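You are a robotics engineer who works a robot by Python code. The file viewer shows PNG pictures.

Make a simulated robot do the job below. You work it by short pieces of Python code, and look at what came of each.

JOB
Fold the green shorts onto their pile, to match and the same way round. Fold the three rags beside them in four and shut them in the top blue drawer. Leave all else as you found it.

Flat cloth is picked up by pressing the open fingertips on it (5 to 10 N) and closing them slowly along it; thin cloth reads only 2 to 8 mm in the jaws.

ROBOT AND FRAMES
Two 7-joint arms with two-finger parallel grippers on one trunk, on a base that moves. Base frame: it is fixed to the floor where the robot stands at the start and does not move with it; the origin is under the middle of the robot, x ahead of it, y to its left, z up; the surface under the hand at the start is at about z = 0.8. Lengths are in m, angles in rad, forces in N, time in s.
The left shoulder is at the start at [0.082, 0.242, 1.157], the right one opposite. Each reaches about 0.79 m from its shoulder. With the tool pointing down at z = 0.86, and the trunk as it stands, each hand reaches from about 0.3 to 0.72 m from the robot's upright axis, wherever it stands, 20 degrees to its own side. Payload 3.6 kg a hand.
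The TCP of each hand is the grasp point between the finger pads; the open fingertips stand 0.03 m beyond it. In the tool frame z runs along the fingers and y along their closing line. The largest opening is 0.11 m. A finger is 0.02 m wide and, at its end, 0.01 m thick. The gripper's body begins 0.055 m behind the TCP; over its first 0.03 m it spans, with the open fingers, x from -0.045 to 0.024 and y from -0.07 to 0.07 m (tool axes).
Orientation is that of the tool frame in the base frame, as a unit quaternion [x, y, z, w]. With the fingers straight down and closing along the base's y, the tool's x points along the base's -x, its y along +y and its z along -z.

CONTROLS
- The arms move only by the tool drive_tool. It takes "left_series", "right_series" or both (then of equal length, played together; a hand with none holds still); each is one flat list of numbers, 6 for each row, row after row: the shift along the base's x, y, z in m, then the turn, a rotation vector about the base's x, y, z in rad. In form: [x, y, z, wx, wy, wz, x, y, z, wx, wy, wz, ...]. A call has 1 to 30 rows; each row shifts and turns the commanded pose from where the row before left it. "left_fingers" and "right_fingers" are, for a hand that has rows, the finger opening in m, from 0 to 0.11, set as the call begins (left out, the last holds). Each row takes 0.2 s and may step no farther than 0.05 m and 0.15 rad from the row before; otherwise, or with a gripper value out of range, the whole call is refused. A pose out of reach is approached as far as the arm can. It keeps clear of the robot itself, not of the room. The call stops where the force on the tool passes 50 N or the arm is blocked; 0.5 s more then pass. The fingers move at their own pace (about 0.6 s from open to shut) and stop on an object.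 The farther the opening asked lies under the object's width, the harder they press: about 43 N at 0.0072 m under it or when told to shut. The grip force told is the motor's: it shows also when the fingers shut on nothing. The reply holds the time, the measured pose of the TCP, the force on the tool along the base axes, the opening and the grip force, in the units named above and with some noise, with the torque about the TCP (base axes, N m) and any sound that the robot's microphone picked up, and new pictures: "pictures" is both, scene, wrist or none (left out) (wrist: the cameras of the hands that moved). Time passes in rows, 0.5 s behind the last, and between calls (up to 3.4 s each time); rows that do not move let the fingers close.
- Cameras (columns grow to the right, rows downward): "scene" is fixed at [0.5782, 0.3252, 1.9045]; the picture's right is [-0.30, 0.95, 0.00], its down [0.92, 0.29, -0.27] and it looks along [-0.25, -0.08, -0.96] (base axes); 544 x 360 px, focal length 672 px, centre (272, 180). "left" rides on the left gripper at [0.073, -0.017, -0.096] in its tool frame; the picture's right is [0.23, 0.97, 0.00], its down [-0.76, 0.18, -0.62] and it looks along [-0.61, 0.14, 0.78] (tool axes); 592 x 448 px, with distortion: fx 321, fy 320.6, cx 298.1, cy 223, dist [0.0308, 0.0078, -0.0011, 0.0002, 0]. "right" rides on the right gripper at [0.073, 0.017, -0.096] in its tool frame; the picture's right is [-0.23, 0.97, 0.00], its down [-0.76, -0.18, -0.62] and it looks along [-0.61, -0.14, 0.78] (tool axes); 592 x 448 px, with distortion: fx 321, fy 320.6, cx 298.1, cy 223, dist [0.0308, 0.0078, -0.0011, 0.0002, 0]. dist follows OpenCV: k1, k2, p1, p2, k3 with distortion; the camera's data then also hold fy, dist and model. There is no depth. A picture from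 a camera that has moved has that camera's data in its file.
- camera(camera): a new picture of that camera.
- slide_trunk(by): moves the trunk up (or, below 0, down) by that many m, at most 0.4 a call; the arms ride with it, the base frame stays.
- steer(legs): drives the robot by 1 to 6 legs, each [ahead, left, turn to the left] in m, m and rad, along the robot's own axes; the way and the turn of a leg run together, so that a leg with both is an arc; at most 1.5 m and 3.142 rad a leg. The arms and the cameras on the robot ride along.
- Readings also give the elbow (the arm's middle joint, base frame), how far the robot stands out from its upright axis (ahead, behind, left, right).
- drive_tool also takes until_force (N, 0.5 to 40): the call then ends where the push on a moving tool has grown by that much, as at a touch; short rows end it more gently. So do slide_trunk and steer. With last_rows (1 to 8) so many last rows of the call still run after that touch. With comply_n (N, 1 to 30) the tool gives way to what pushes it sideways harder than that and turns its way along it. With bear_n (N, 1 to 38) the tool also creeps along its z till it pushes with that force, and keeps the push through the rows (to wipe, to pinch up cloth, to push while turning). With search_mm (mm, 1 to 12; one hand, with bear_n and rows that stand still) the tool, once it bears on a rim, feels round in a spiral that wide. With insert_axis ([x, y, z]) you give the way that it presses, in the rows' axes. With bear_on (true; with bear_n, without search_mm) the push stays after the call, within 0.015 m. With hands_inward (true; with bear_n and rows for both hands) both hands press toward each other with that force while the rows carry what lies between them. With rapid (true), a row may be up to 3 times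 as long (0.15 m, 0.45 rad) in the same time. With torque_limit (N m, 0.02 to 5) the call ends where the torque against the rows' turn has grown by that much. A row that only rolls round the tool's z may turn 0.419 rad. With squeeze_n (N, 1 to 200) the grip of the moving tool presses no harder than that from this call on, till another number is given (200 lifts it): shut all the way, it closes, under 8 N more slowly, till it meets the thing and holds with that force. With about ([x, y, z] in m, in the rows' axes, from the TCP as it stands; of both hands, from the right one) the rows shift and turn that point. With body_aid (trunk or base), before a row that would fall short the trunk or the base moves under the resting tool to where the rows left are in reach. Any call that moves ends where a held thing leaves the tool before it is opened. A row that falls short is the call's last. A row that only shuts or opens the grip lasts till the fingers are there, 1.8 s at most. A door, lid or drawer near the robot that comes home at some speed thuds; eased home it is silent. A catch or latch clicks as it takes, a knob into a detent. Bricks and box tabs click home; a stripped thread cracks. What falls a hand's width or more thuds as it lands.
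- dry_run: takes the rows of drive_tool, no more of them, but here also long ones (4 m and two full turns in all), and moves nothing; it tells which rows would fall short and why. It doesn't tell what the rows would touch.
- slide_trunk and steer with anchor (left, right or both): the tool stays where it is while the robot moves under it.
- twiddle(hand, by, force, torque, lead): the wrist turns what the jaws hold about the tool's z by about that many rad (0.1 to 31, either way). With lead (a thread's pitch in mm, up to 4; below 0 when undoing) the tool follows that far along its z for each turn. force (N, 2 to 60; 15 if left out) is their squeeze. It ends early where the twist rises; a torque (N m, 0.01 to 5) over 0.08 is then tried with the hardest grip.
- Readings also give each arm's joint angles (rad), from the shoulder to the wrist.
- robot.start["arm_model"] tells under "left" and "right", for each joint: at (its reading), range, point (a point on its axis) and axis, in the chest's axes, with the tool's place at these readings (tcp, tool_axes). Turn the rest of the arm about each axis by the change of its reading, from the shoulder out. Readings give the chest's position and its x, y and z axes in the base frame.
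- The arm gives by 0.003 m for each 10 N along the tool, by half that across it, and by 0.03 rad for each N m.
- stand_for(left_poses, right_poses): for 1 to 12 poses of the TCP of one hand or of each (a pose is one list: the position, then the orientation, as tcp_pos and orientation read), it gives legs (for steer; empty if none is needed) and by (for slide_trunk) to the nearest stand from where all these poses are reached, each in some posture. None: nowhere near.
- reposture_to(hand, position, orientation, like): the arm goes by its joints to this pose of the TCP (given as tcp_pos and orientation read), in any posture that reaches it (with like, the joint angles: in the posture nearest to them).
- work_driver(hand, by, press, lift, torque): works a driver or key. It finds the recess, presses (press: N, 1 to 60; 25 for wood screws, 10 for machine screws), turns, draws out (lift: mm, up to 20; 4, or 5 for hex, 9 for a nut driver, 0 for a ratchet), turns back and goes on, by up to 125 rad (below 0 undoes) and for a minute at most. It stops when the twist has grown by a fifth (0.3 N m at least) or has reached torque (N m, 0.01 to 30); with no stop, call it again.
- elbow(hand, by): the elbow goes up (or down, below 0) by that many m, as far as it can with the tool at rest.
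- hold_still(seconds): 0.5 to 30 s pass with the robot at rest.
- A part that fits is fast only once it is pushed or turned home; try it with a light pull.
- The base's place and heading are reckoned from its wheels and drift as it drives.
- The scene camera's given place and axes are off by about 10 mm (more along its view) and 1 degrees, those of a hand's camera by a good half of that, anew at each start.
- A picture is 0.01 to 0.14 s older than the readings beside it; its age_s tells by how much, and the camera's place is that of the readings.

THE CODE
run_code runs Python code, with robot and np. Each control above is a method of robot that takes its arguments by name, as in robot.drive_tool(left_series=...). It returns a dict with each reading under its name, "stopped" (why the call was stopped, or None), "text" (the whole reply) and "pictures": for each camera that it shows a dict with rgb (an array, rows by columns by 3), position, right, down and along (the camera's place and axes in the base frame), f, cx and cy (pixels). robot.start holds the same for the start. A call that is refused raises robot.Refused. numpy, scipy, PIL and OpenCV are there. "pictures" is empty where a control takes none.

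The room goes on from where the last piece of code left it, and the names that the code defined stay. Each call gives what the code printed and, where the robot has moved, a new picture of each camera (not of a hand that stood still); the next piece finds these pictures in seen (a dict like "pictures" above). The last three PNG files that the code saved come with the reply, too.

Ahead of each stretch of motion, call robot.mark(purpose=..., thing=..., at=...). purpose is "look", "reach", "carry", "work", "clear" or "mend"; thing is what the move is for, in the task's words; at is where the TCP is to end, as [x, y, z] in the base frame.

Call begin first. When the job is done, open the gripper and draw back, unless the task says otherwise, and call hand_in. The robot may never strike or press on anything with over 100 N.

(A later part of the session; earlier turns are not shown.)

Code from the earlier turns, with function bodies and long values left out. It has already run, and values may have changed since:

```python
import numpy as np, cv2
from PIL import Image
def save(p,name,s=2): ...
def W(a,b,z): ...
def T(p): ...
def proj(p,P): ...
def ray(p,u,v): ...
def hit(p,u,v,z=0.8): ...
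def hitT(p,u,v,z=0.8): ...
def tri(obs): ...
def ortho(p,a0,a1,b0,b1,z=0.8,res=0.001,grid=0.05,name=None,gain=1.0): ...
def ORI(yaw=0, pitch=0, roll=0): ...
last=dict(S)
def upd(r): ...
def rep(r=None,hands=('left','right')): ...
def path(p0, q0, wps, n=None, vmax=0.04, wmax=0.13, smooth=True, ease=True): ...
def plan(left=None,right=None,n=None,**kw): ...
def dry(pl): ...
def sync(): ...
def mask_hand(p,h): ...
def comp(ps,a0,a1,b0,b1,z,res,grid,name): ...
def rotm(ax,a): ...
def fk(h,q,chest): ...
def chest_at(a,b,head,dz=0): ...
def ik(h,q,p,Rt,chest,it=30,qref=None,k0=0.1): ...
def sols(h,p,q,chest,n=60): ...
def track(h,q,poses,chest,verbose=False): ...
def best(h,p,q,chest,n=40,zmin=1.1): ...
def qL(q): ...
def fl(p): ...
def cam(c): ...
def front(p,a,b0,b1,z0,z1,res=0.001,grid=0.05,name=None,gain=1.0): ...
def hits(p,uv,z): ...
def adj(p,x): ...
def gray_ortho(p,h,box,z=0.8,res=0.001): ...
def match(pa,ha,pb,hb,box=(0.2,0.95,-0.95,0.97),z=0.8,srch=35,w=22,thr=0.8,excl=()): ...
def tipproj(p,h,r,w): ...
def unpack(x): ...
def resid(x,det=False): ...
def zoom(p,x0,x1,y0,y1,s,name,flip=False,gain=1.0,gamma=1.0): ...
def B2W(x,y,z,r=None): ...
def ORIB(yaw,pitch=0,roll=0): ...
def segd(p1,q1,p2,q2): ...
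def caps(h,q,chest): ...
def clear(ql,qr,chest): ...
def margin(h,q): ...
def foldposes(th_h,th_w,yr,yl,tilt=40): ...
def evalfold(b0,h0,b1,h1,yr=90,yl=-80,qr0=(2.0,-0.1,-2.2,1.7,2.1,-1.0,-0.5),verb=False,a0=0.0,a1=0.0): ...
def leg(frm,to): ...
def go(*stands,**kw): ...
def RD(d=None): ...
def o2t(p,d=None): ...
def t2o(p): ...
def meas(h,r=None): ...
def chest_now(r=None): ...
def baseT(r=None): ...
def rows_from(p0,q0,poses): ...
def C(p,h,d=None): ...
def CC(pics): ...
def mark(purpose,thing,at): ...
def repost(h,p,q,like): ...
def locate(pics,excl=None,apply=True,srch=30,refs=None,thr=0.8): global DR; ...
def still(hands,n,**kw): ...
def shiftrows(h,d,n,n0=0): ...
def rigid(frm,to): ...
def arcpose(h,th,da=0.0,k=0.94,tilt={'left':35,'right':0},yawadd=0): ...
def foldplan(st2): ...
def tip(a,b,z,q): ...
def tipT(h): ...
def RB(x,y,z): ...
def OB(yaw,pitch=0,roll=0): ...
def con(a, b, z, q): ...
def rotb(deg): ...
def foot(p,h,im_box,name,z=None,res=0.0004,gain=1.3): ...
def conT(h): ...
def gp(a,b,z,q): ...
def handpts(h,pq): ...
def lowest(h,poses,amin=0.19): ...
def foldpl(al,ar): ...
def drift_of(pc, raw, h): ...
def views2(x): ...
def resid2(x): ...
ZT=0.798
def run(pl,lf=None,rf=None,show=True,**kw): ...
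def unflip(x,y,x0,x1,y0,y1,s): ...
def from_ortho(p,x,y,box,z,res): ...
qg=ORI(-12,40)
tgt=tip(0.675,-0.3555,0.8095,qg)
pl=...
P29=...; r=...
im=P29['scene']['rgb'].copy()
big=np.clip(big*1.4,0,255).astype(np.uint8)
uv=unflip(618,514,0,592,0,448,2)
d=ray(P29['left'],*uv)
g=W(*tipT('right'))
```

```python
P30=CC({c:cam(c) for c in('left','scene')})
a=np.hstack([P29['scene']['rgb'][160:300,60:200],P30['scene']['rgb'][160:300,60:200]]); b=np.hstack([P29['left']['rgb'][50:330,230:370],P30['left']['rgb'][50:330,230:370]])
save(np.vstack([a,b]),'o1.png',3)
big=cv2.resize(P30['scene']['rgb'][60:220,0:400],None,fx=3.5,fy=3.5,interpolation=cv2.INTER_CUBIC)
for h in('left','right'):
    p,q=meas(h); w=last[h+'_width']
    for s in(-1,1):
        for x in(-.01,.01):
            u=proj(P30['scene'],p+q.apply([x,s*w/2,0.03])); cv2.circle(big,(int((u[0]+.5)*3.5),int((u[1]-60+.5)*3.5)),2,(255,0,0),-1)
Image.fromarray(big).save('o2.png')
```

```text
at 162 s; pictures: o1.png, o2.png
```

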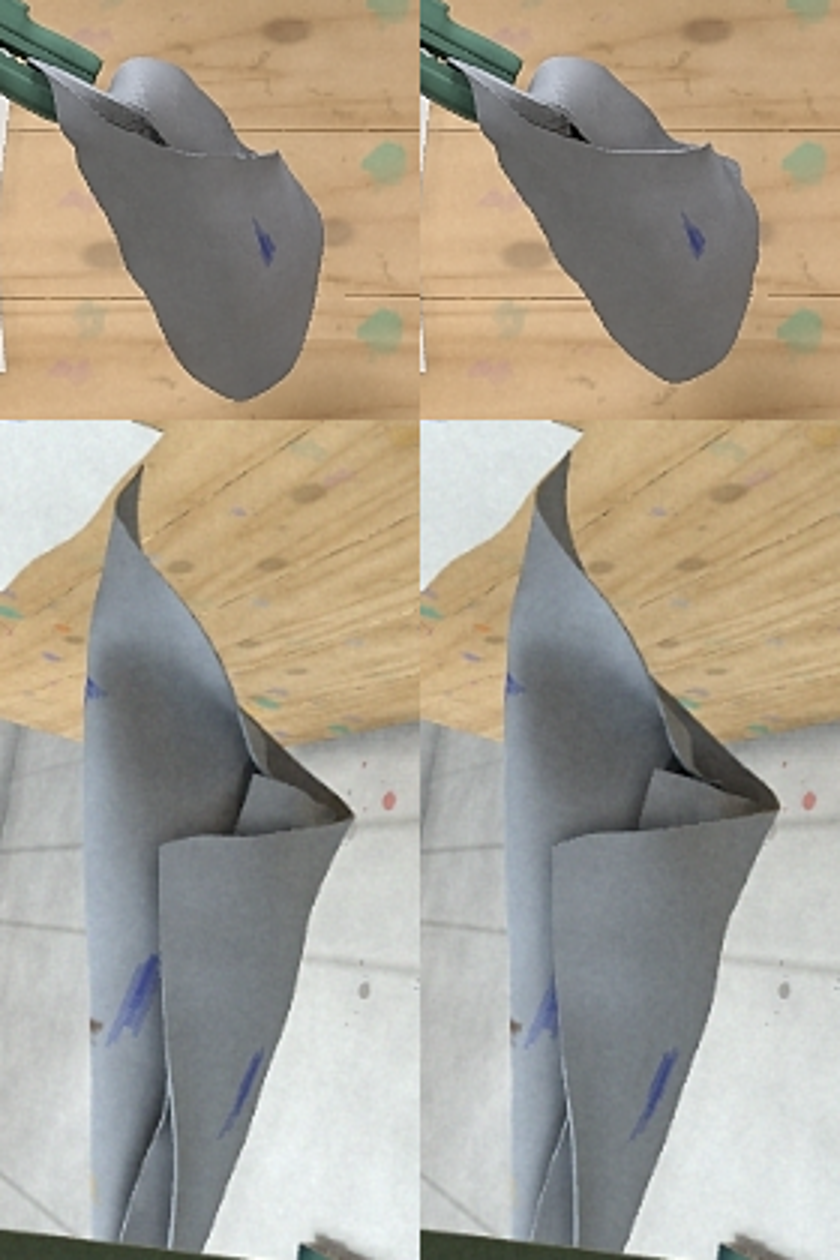

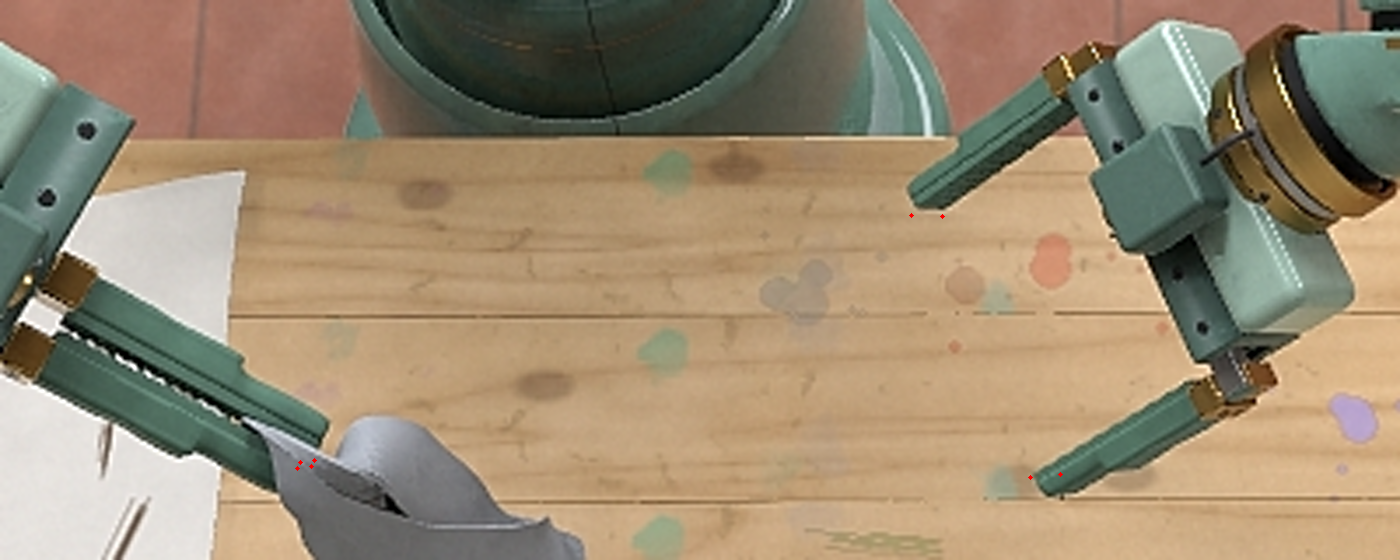

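```python
qa=ORI(-40,68); za=qa.apply([0,0,1])
pre=tip(0.525,-0.045,1.045,qa); pre=(pre[0]-za*0.11,qa)
pl=plan(right=[tip(0.50,-0.08,1.255,ORI(-5,62))],left=[pre],wmax=0.09)
print(len(pl['left'])); r=dry(pl)
if 'every' in r['text']:
    mark("reach","a second corner of the grey rag",W(0.52,-0.04,1.045))
    r=run(pl,lf=0.04); upd(robot.hold_still(seconds=3.0))
    P31=CC({c:cam(c) for c in('left','scene')})
    save(P31['left']['rgb'][::-1,::-1].copy(),'l1.png',2); zoom(P31['scene'],0,240,140,340,5,'o2.png',gain=1.4)
```

```text
16
every row is in reach
t 167.1 stopped None base [-0.0636, -0.0925, 0.435] trunk [-0.276, 0.487]
  left T [0.4249 0.0382 1.0972] ypr [-39.9  68.   -0.3] F [0.3 0.7 1.8] w 0.0399 g 0.0 J [ 1.22  0.64 -0.95  2.22  1.12 -1.17  0.89] elb [0.18 0.38 1.04]
  right T [ 0.4733 -0.0785  1.2688] ypr [-4.8 62.2  0.2] F [0.  0.4 0.2] w 0.0019 g 42.6 J [ 2.68  0.37 -1.94  1.92  1.85 -1.75  2.28] elb [ 0.22 -0.36  1.4 ]
at 170 s; pictures: scene, right, left, l1.png, o2.png
```

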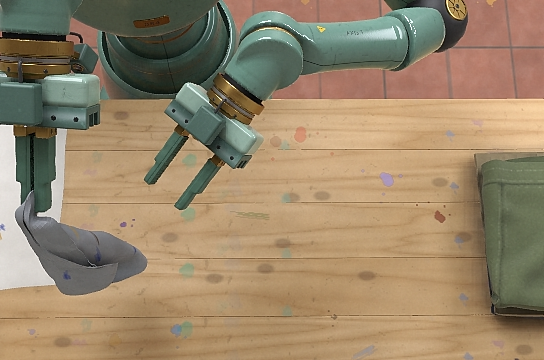

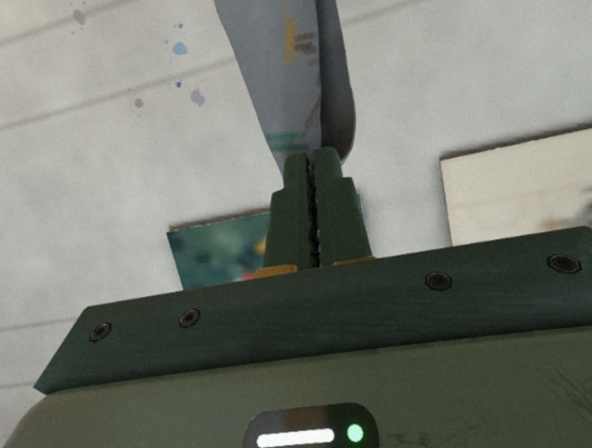

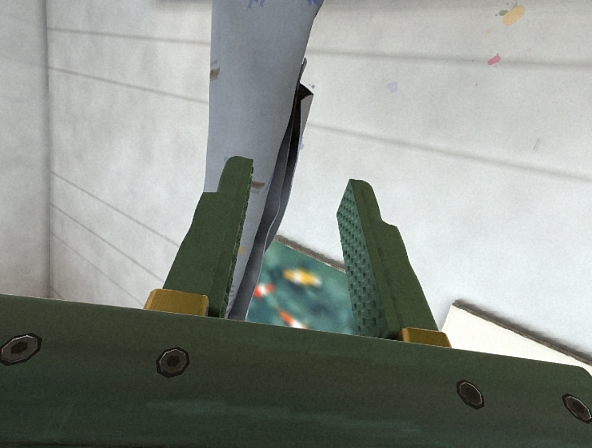

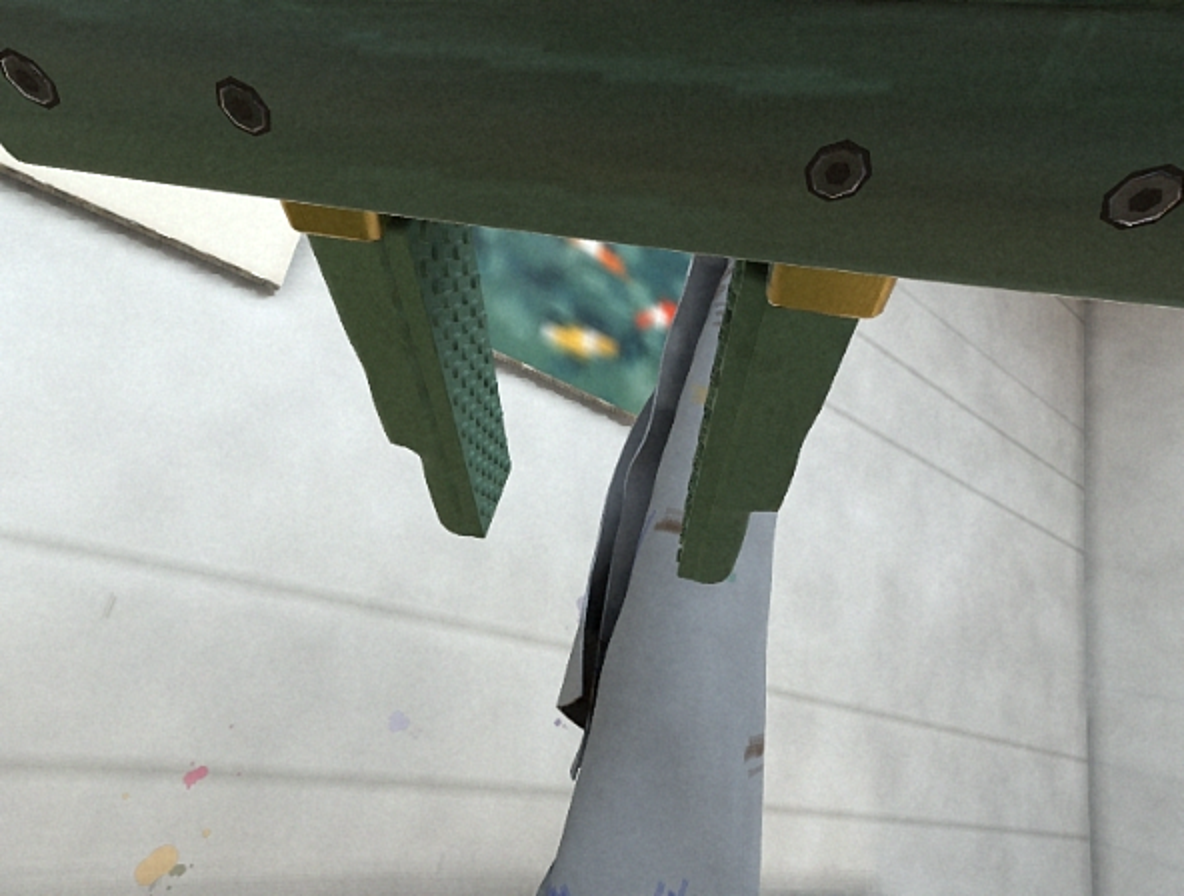

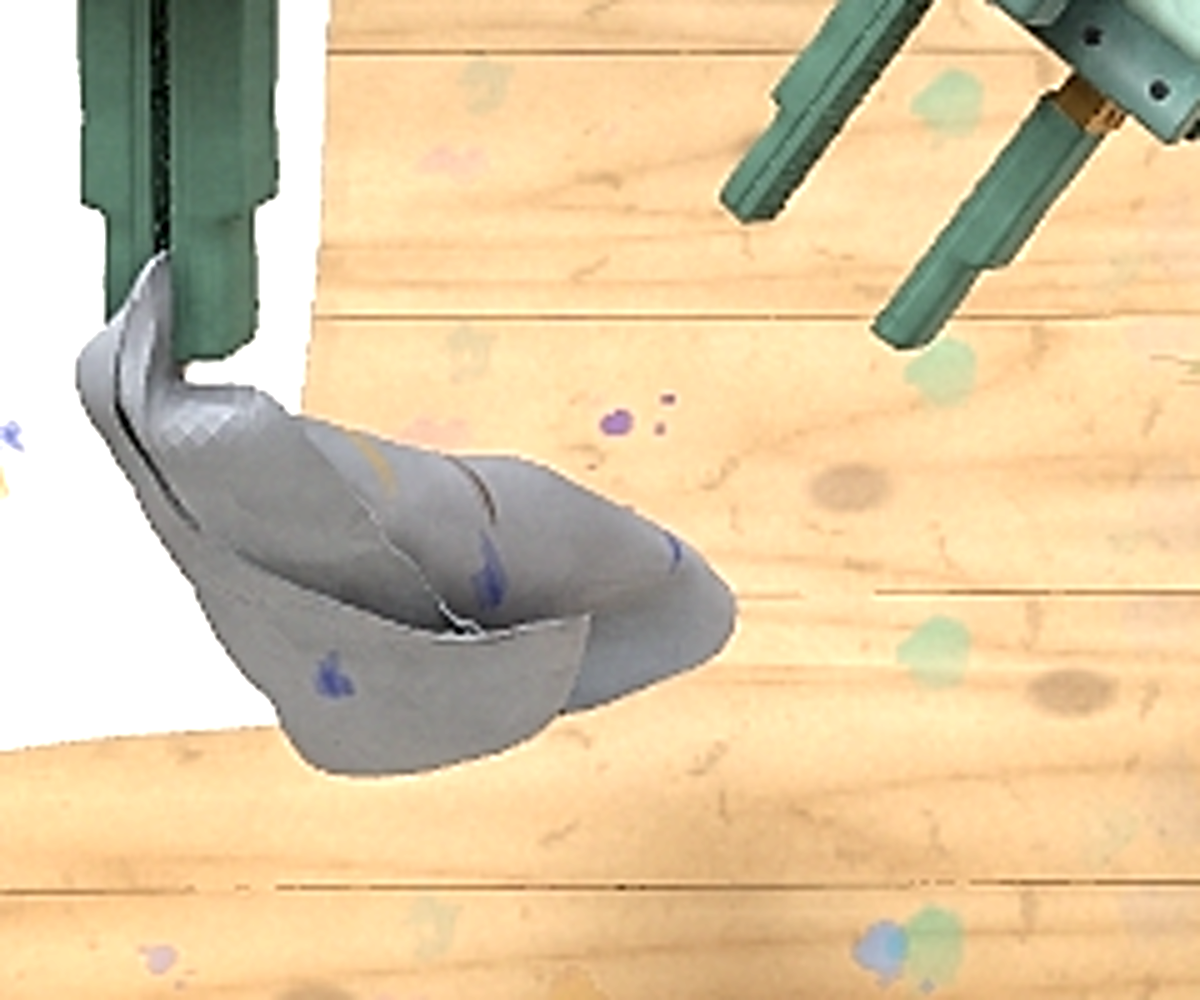

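```python
zoom(P31['left'],255,345,30,190,7,'o1.png',flip=True,gain=1.5)
for nm,l,s in(('A',(582,696),(590,613)),('B',(558,706),(590,613)),('B2',(558,706),(560,705)),('B3',(558,706),(400,775))):
    X,e=tri([(P31['left'],*unflip(*l,0,592,0,448,2)),(P31['scene'],(s[0]+.5)/5-.5,(s[1]+.5)/5-.5+140)]); print(nm,T(X).round(4),np.round(e,1),np.linalg.norm(X-W(*tipT('right'))).round(3))
for s in((590,613),(575,680),(540,735),(400,775),(310,765),(480,635),(735,610),(520,460)):
    print(s,hitT(P31['scene'],(s[0]+.5)/5-.5,(s[1]+.5)/5-.5+140,1.04))
```

```text
A [ 0.5199 -0.0411  1.0421] [1.9 1. ] 0.217
B [ 0.5216 -0.0383  1.0385] [8.  4.2] 0.222
B2 [ 0.5427 -0.0487  1.0351] [2.7 1.6] 0.226
B3 [ 0.5659 -0.0781  1.0344] [16.5 11. ] 0.23
(590, 613) [ 0.5188 -0.0427  1.04  ]
(575, 680) [ 0.5359 -0.0458  1.04  ]
(540, 735) [ 0.5496 -0.054   1.04  ]
(400, 775) [ 0.559  -0.0888  1.04  ]
(310, 765) [ 0.5561 -0.1115  1.04  ]
(480, 635) [ 0.524  -0.0704  1.04  ]
(735, 610) [ 0.5187 -0.0057  1.04  ]
(520, 460) [ 0.4788 -0.0623  1.04  ]
at 170 s; pictures: o1.png
```

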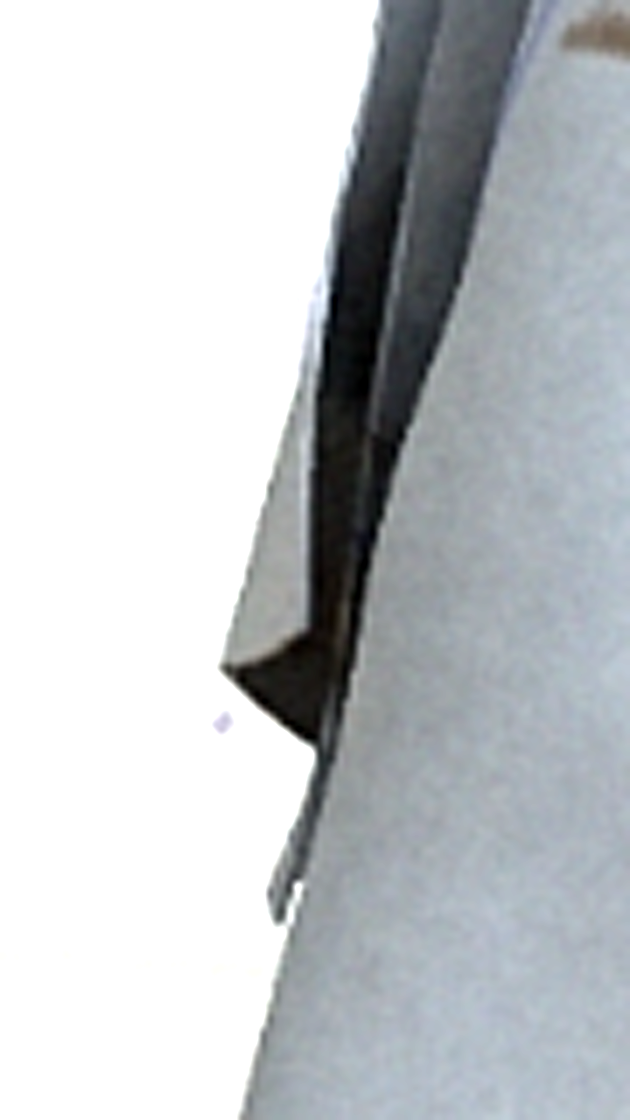

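```python
qa=ORI(-32,72); za=qa.apply([0,0,1])
tg=tip(0.540,-0.045,1.05,qa)
pl=plan(left=[(tg[0]-za*0.06,qa),(tg[0]-za*0.03,qa)],vmax=0.03)
r=dry({'left':pl['left']+[tg]})
if 'every' in r['text']:
    r=run(pl,lf=0.026,pictures='both'); P32=CC(r['pictures'])
    zoom(P32['left'],200,420,40,260,5,'o1.png',flip=True,gain=1.5); zoom(P32['scene'],40,200,170,310,7,'o2.png',gain=1.4)
```

```text
every row is in reach
t 171.5 stopped None base [-0.0636, -0.0925, 0.435] trunk [-0.276, 0.487]
  left T [ 0.4918 -0.0148  1.0686] ypr [-31.7  71.6  -0.2] F [0.4 0.6 2.1] w 0.0258 g 0.1 J [ 1.16  0.36 -1.01  1.97  0.75 -1.17  0.98] elb [0.21 0.3  1.01]
at 172 s; pictures: scene, left, o1.png, o2.png
```

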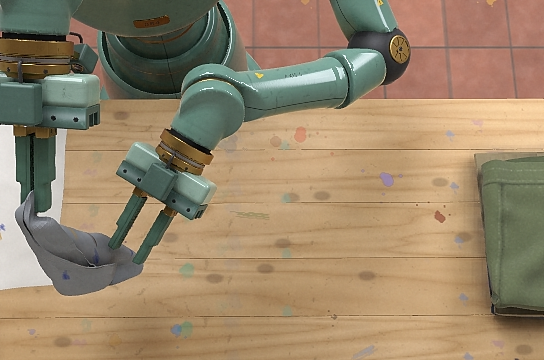

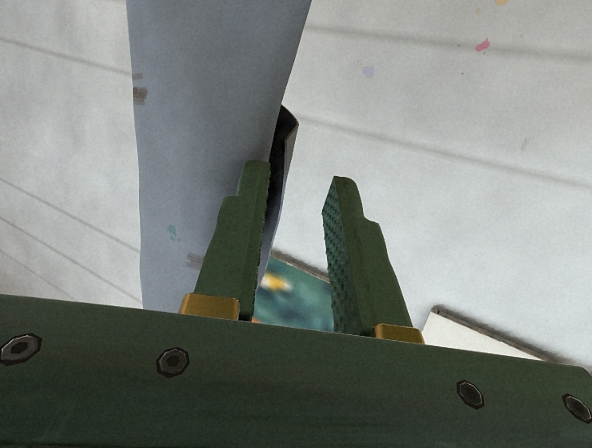

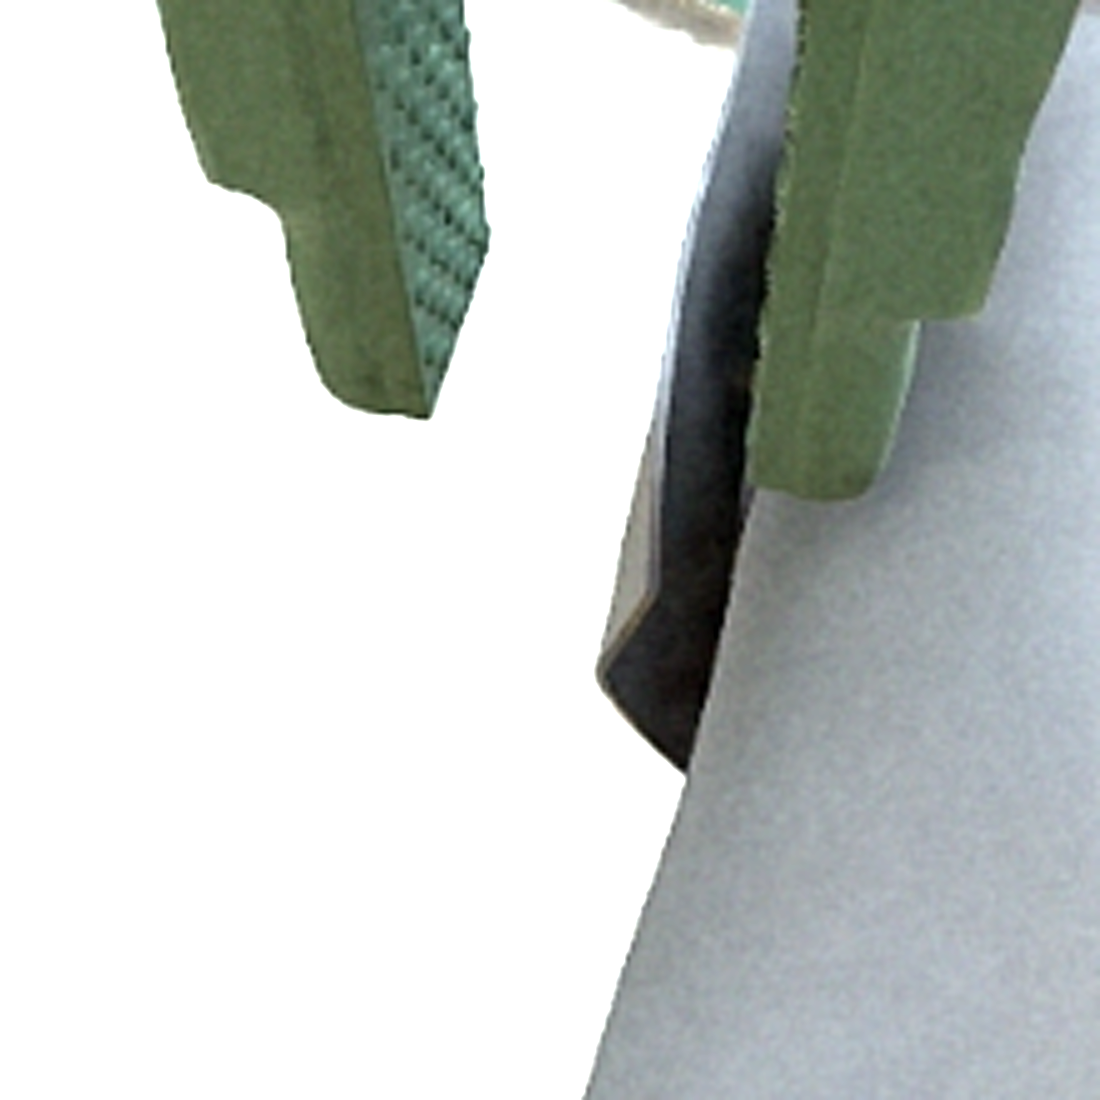

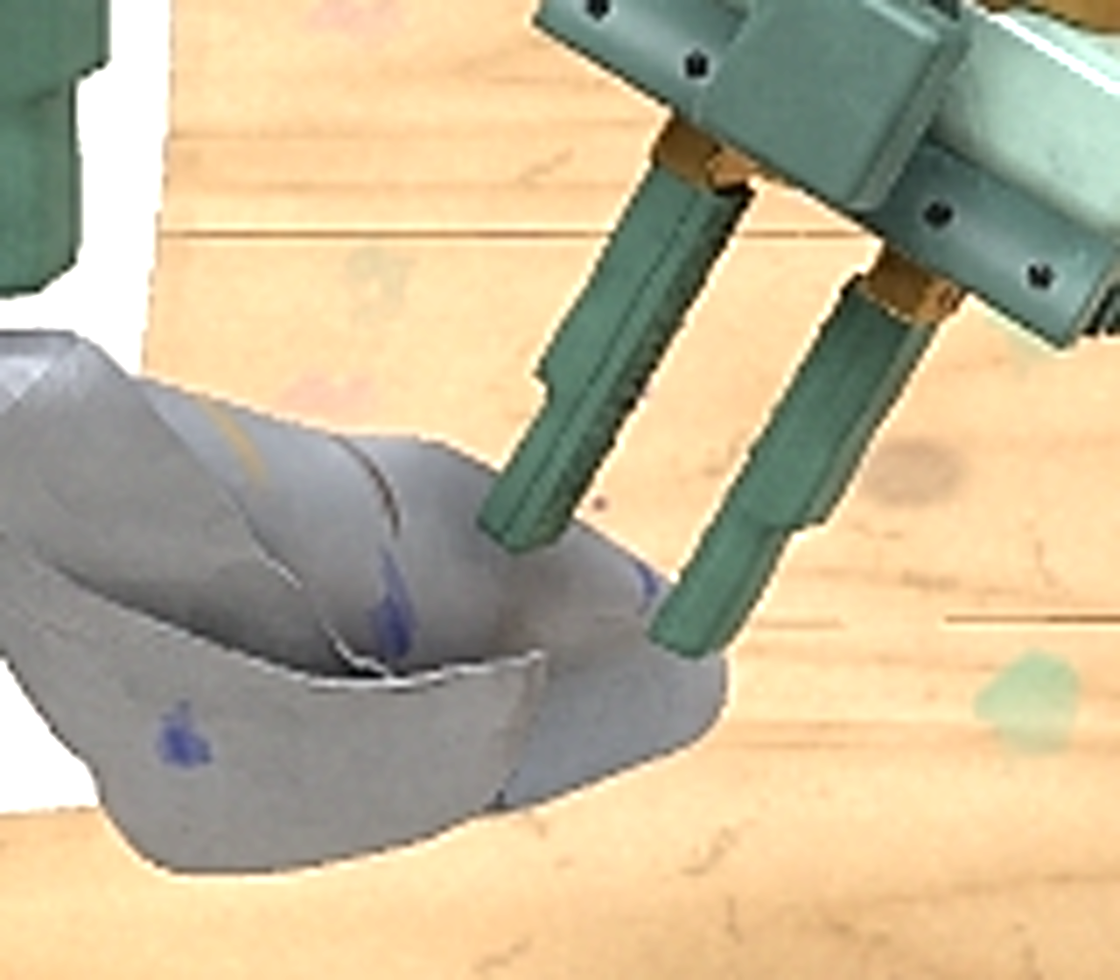

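```python
X,e=tri([(P31['left'],*unflip(582,696,0,592,0,448,2)),(P32['left'],*unflip(657,597,200,420,40,260,5)),(P32['scene'],(543+.5)/7-.5+40,(652+.5)/7-.5+170)])
p,q=meas('left'); xt=q.inv().apply(X-p); print(T(X).round(4),np.round(e,1),'tool',xt.round(4))
# want the corner 0.018 behind the fingertips, at the pad's lower edge, 5 mm off the inner finger
want=np.array([0.011,-0.007,0.011]); d=q.apply(xt-want); print('shift',T(d).round(4))
if np.linalg.norm(d)<0.045:
    lat=d-q.apply([0,0,1])*(d@q.apply([0,0,1]))
    pl=plan(left=[(p+lat+(d-lat)*0.2,q),(p+d,q)],n=4); run(pl)
    mark("work","pinch the grey rag's second corner",p+d)
    r=still(('left',),5,lf=0.0,squeeze_n=35,pictures='both'); P33=CC(r['pictures'])
    zoom(P33['left'],200,420,40,260,5,'o1.png',flip=True,gain=1.5); zoom(P33['scene'],40,200,170,310,7,'o2.png',gain=1.4)
```

```text
[ 0.5208 -0.0414  1.0411] [1.7 3.4 1.5] tool [ 0.0139 -0.0072  0.0454]
shift [ 0.0268 -0.017  -0.0136]
t 174.0 stopped None base [-0.0636, -0.0925, 0.435] trunk [-0.276, 0.487]
  left T [ 0.5187 -0.0317  1.0548] ypr [-31.7  71.6  -0.2] F [0.4 1.  2.2] w 0.0258 g 0.0 J [ 1.17  0.28 -1.03  1.83  0.7  -1.09  0.93] elb [0.22 0.28 1.01]
t 176.1 stopped None base [-0.0636, -0.0925, 0.435] trunk [-0.276, 0.487]
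  left T [ 0.518  -0.0312  1.0547] ypr [-32.1  72.    0.3] F [0.7 0.3 2.1] w 0.0017 g 43.4 J [ 1.16  0.29 -1.03  1.84  0.7  -1.08  0.92] elb [0.22 0.28 1.  ]
at 176 s; pictures: scene, left, o1.png, o2.png
```

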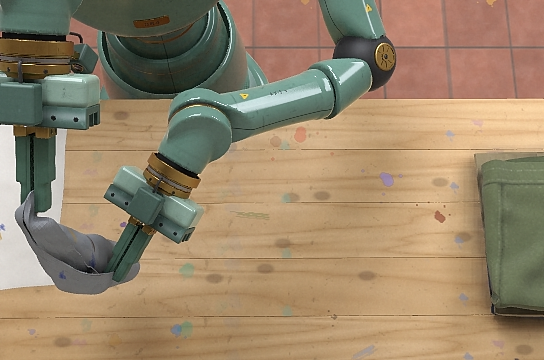

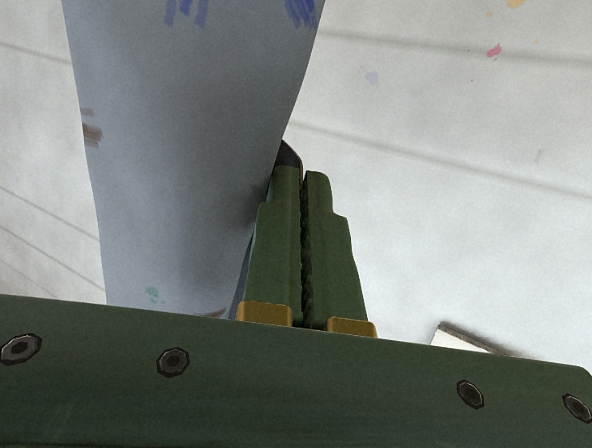

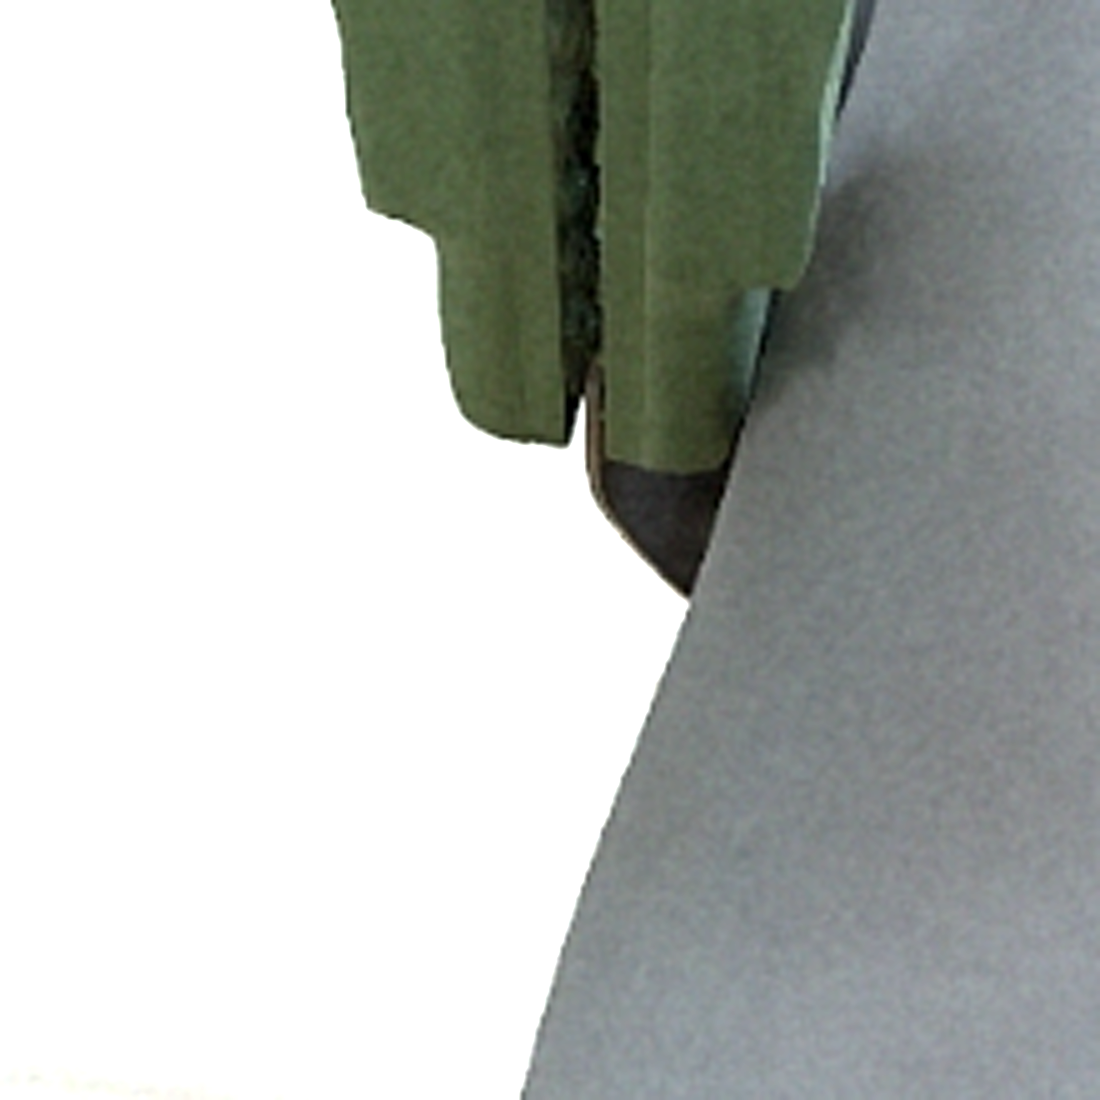

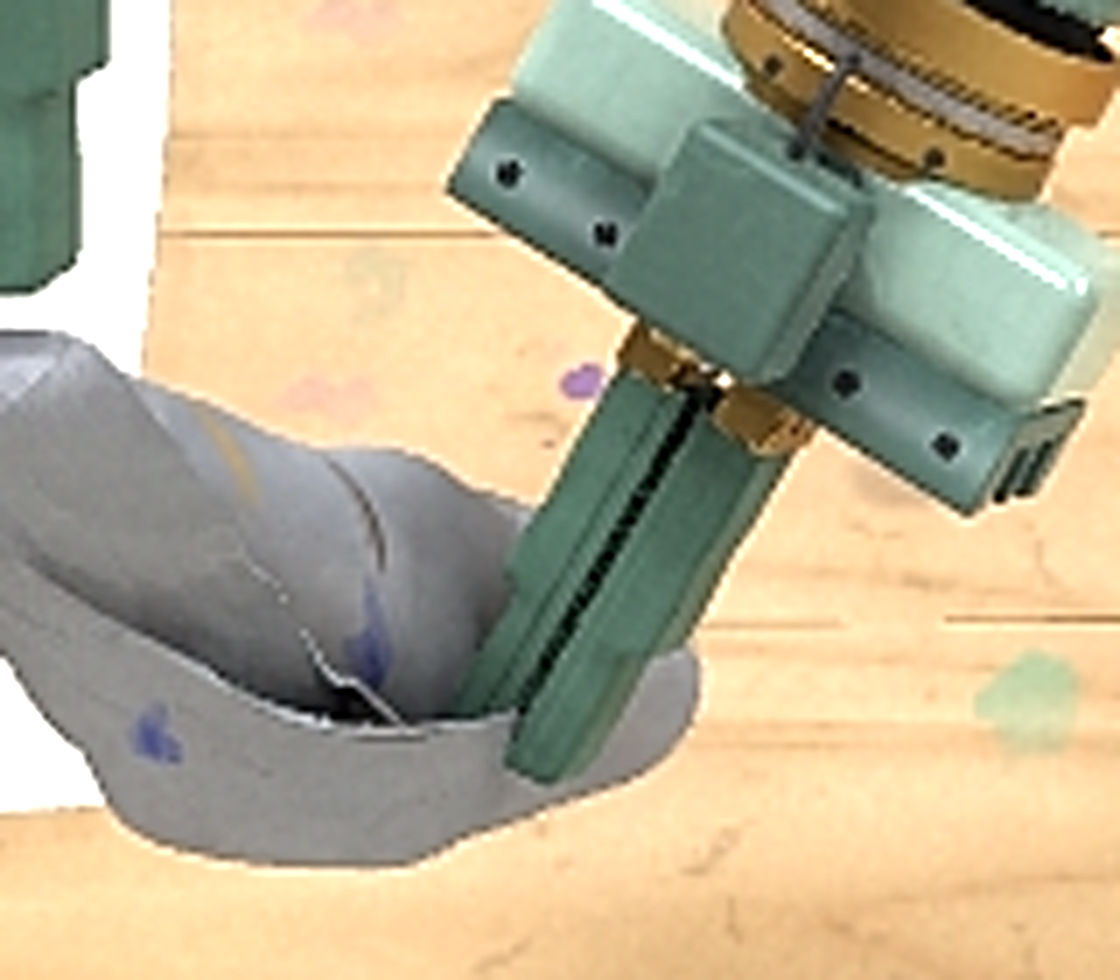

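```python
def duo(mid,ang,dist,ql,qr,da=0):
    v=np.array([da,np.cos(np.radians(ang)),-np.sin(np.radians(ang))]); v=v/np.linalg.norm(v)*dist/2
    return tip(*(np.array(mid)+v),ql),tip(*(np.array(mid)-v),qr)
ks=[duo((0.52,-0.05,1.16),62,0.213,ORI(-42,62),ORI(15,58),0.22),duo((0.51,-0.02,1.165),32,0.213,ORI(-60,42),ORI(45,45),0.12),duo((0.49,0.01,1.165),0,0.218,ORI(-78,22),ORI(78,32))]
pl=plan(left=[k[0] for k in ks],right=[k[1] for k in ks],n=18)
print([round(np.linalg.norm((a[0]+a[1].apply([0,0,.03]))-(b[0]+b[1].apply([0,0,.03]))),3) for a,b in zip(pl['left'],pl['right'])])
r=dry(pl)
if 'every' in r['text']:
    mark("work","spread the grey rag",pl['left'][-1][0])
    r=run(pl,pictures='both'); P34=CC(r['pictures'])
```

```text
[np.float64(0.215), np.float64(0.212), np.float64(0.211), np.float64(0.211), np.float64(0.21), np.float64(0.207), np.float64(0.205), np.float64(0.205), np.float64(0.207), np.float64(0.208), np.float64(0.209), np.float64(0.207), np.float64(0.205), np.float64(0.205), np.float64(0.207), np.float64(0.211), np.float64(0.215), np.float64(0.218)]
every row is in reach
t 181.3 stopped None base [-0.0636, -0.0925, 0.435] trunk [-0.276, 0.487]
  left T [0.4881 0.1299 1.194 ] ypr [-78.   21.7  -0. ] F [-0.3 -0.5  0.4] w 0.0015 g 42.6 J [ 1.98  0.36 -1.23  1.09  2.62 -2.2   0.09] elb [0.24 0.3  1.24]
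  right T [ 0.4869 -0.1143  1.1902] ypr [77.9 32.  -0.1] F [-0.   0.3  0.5] w 0.0019 g 42.9 J [ 2.13  0.75 -1.51  1.61  2.5  -1.59  0.22] elb [ 0.28 -0.46  1.26]
at 181 s; pictures: scene, right, left
```

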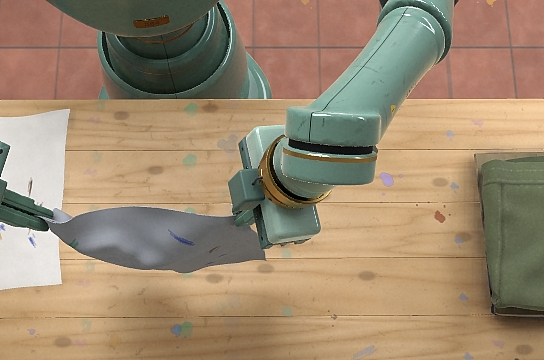

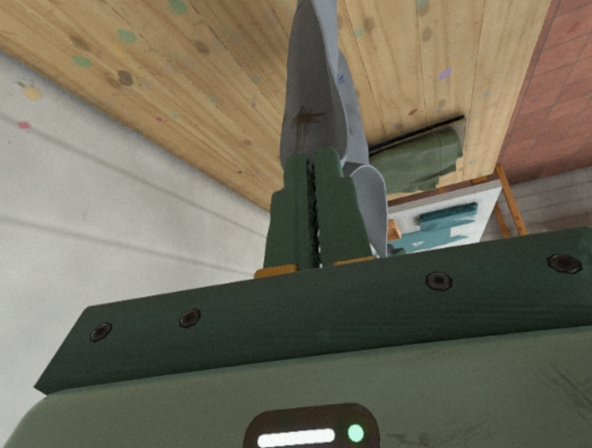

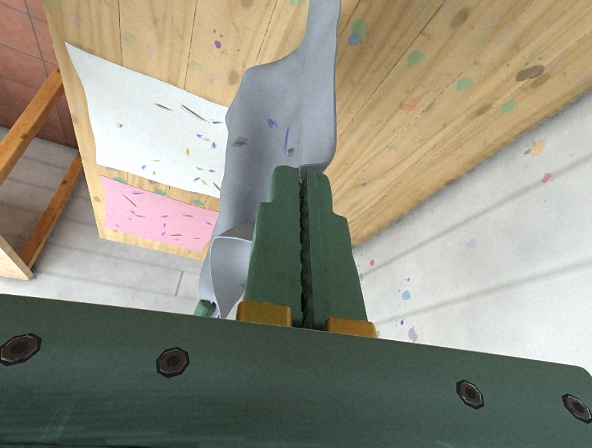

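```python
k=duo((0.47,0.02,1.16),0,0.258,ORI(-86,15),ORI(86,30))
pl=plan(left=[k[0]],right=[k[1]],n=5)
r=run(pl,pictures='both'); P35=CC(r['pictures']); zoom(P35['scene'],0,330,130,310,4,'o2.png',gain=1.4)
```

```text
t 185.8 stopped None base [-0.0636, -0.0926, 0.435] trunk [-0.276, 0.487]
  left T [0.4696 0.157  1.1881] ypr [-85.9  15.4  -0.2] F [-0.1 -0.2 -0.1] w 0.0015 g 42.5 J [ 2.    0.41 -1.29  1.13  2.73 -2.35  0.05] elb [0.23 0.31 1.24]
  right T [ 0.4685 -0.1236  1.1861] ypr [86.1 30.   0.1] F [-0.2  0.5  0.2] w 0.0019 g 42.7 J [ 2.12  0.77 -1.49  1.63  2.59 -1.69  0.12] elb [ 0.28 -0.46  1.25]
at 186 s; pictures: scene, right, left, o2.png
```

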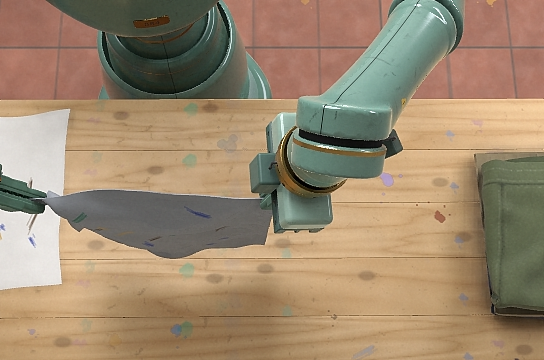

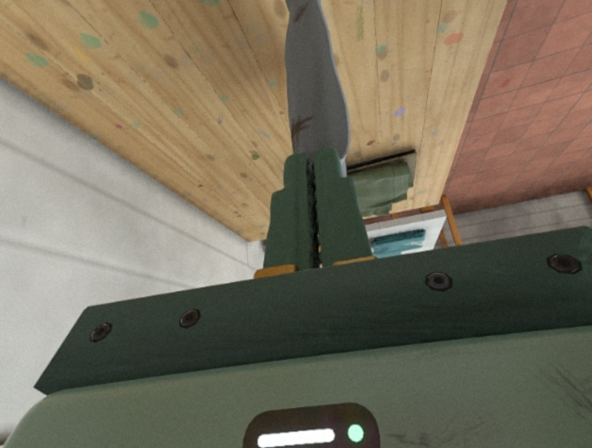

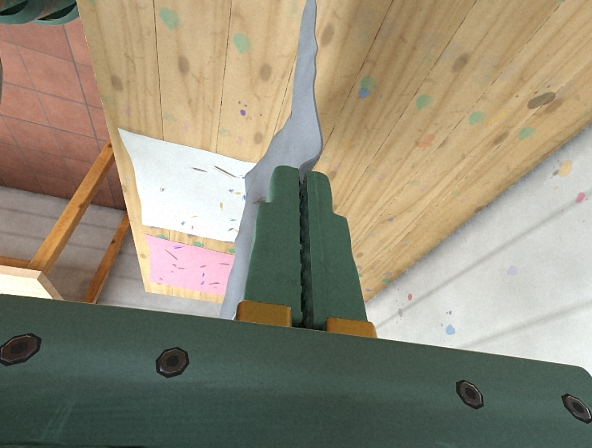

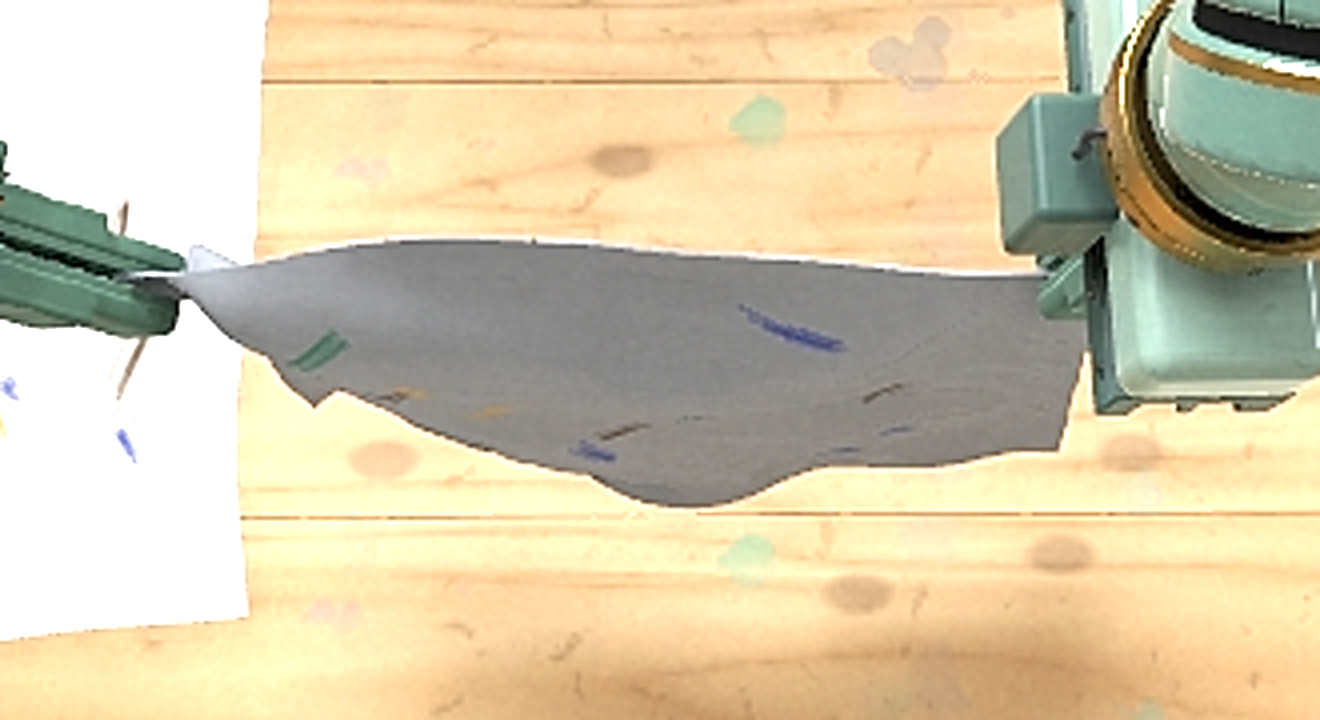

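```python
def pair(a,z,bl,br,ql,qr): return tip(a,bl,z,ql),tip(a,br,z,qr)
BL,BR=0.158,-0.108
def oo(t): return rotb(t)*ORI(-90,12),rotb(t)*ORI(90,22)
ks=[pair(0.48,1.11,BL,BR,*oo(0)),pair(0.40,1.02,BL,BR,*oo(0)),pair(0.262,0.962,BL,BR,*oo(-12)),pair(0.262,0.92,BL,BR,*oo(-15))]
pl=plan(left=[k[0] for k in ks],right=[k[1] for k in ks],vmax=0.022)
print(len(pl['left'])); r=dry(pl)
if 'every' in r['text']:
    mark("work","fold the grey rag in half",pl['left'][-1][0])
    r=run(pl,pictures='both'); P36=CC(r['pictures']); ortho(P36['scene'],0.15,0.6,-0.25,0.3,z=ZT+0.002,res=0.0006,grid=0.02,name='o1.png',gain=1.2)
```

```text
18
every row is in reach
t 191.2 stopped None base [-0.0636, -0.0926, 0.435] trunk [-0.276, 0.487]
  left T [0.2697 0.164  0.9485] ypr [-87.   11.4 -15.3] F [ 0.1 -0.8  0. ] w 0.0015 g 43.4 J [ 1.46  0.87 -1.34  2.11  2.4  -1.98  0.17] elb [0.15 0.43 1.1 ]
  right T [ 0.2694 -0.1198  0.947 ] ypr [84.1 21.  15.8] F [-0.1  0.6  0.1] w 0.0019 g 42.6 J [ 1.74  0.89 -1.73  2.37  2.03 -1.24  0.41] elb [ 0.27 -0.49  1.15]
at 191 s; pictures: scene, right, left, o1.png
```

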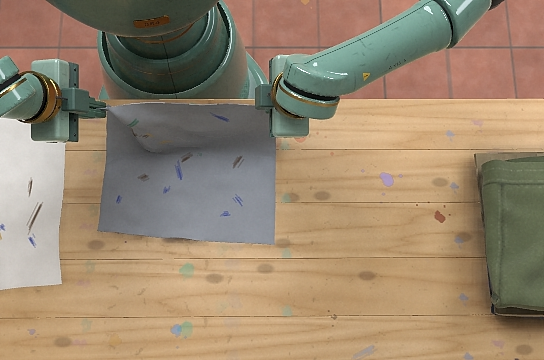

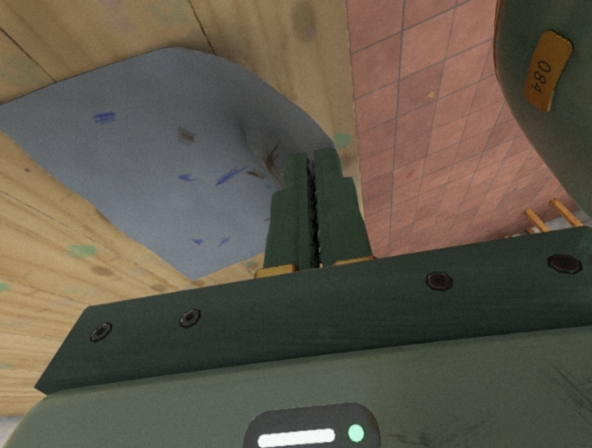

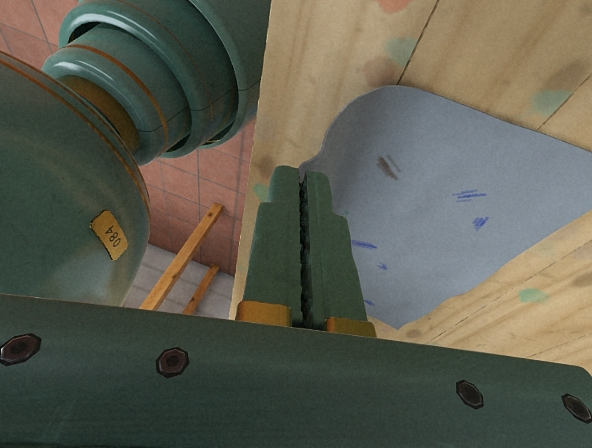

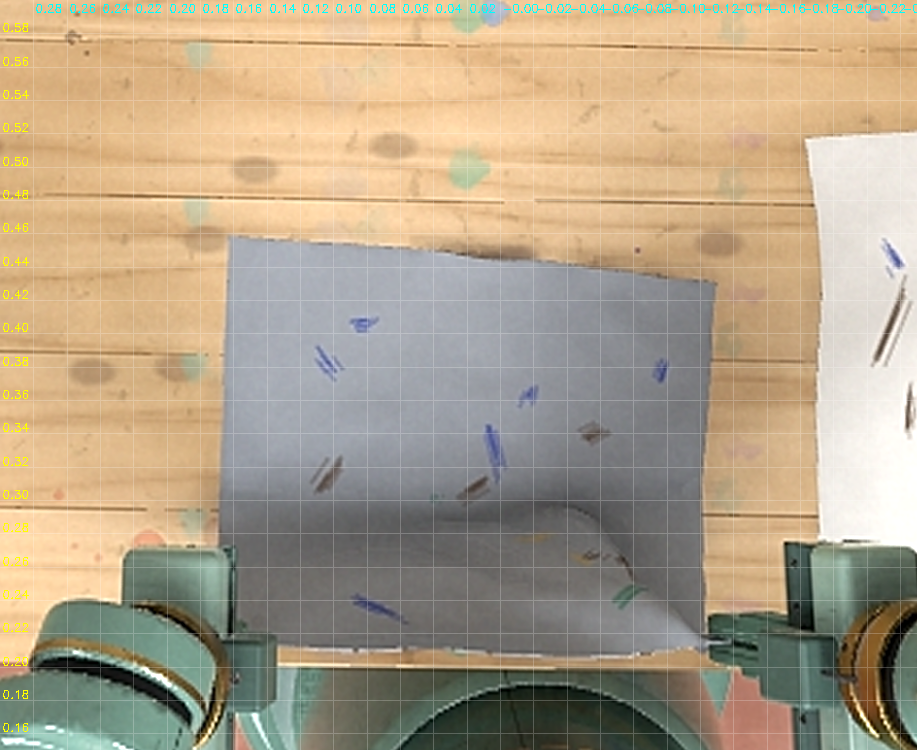

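```python
for tl in(-28,-24,-20):
    pl=plan(left=[tip(0.315,0.157,0.922,oo(-16)[0]),tip(0.40,0.153,0.848,oo(tl+2)[0]),tip(0.440,0.151,0.8135,oo(tl)[0])],
            right=[tip(0.288,-0.107,0.918,oo(-18)[1]),tip(0.372,-0.11,0.846,oo(-30)[1]),tip(0.411,-0.112,0.816,oo(-35)[1])],vmax=0.022)
    r=dry(pl)
    if 'every' in r['text']:
        r=run(pl,pictures='both'); P37=CC(r['pictures']); ortho(P37['scene'],0.2,0.55,-0.25,0.3,z=ZT+0.004,res=0.0006,grid=0.02,name='o1.png',gain=1.2); break
```

```text
every row is in reach
t 194.2 stopped None base [-0.0636, -0.0926, 0.435] trunk [-0.276, 0.487]
  left T [0.4539 0.1572 0.8399] ypr [-84.3  10.3 -28.5] F [ 0.6 -0.8  0.5] w 0.0015 g 43.1 J [ 1.42  0.15 -1.38  0.63  2.42 -2.24 -0.41] elb [0.26 0.24 1.07]
  right T [ 0.4263 -0.1229  0.8393] ypr [76.4 18.4 37.3] F [0.5 0.  0. ] w 0.0019 g 42.9 J [ 1.46  0.6  -1.68  1.31  2.62 -1.59 -0.25] elb [ 0.31 -0.42  1.08]
at 194 s; pictures: scene, right, left, o1.png
```

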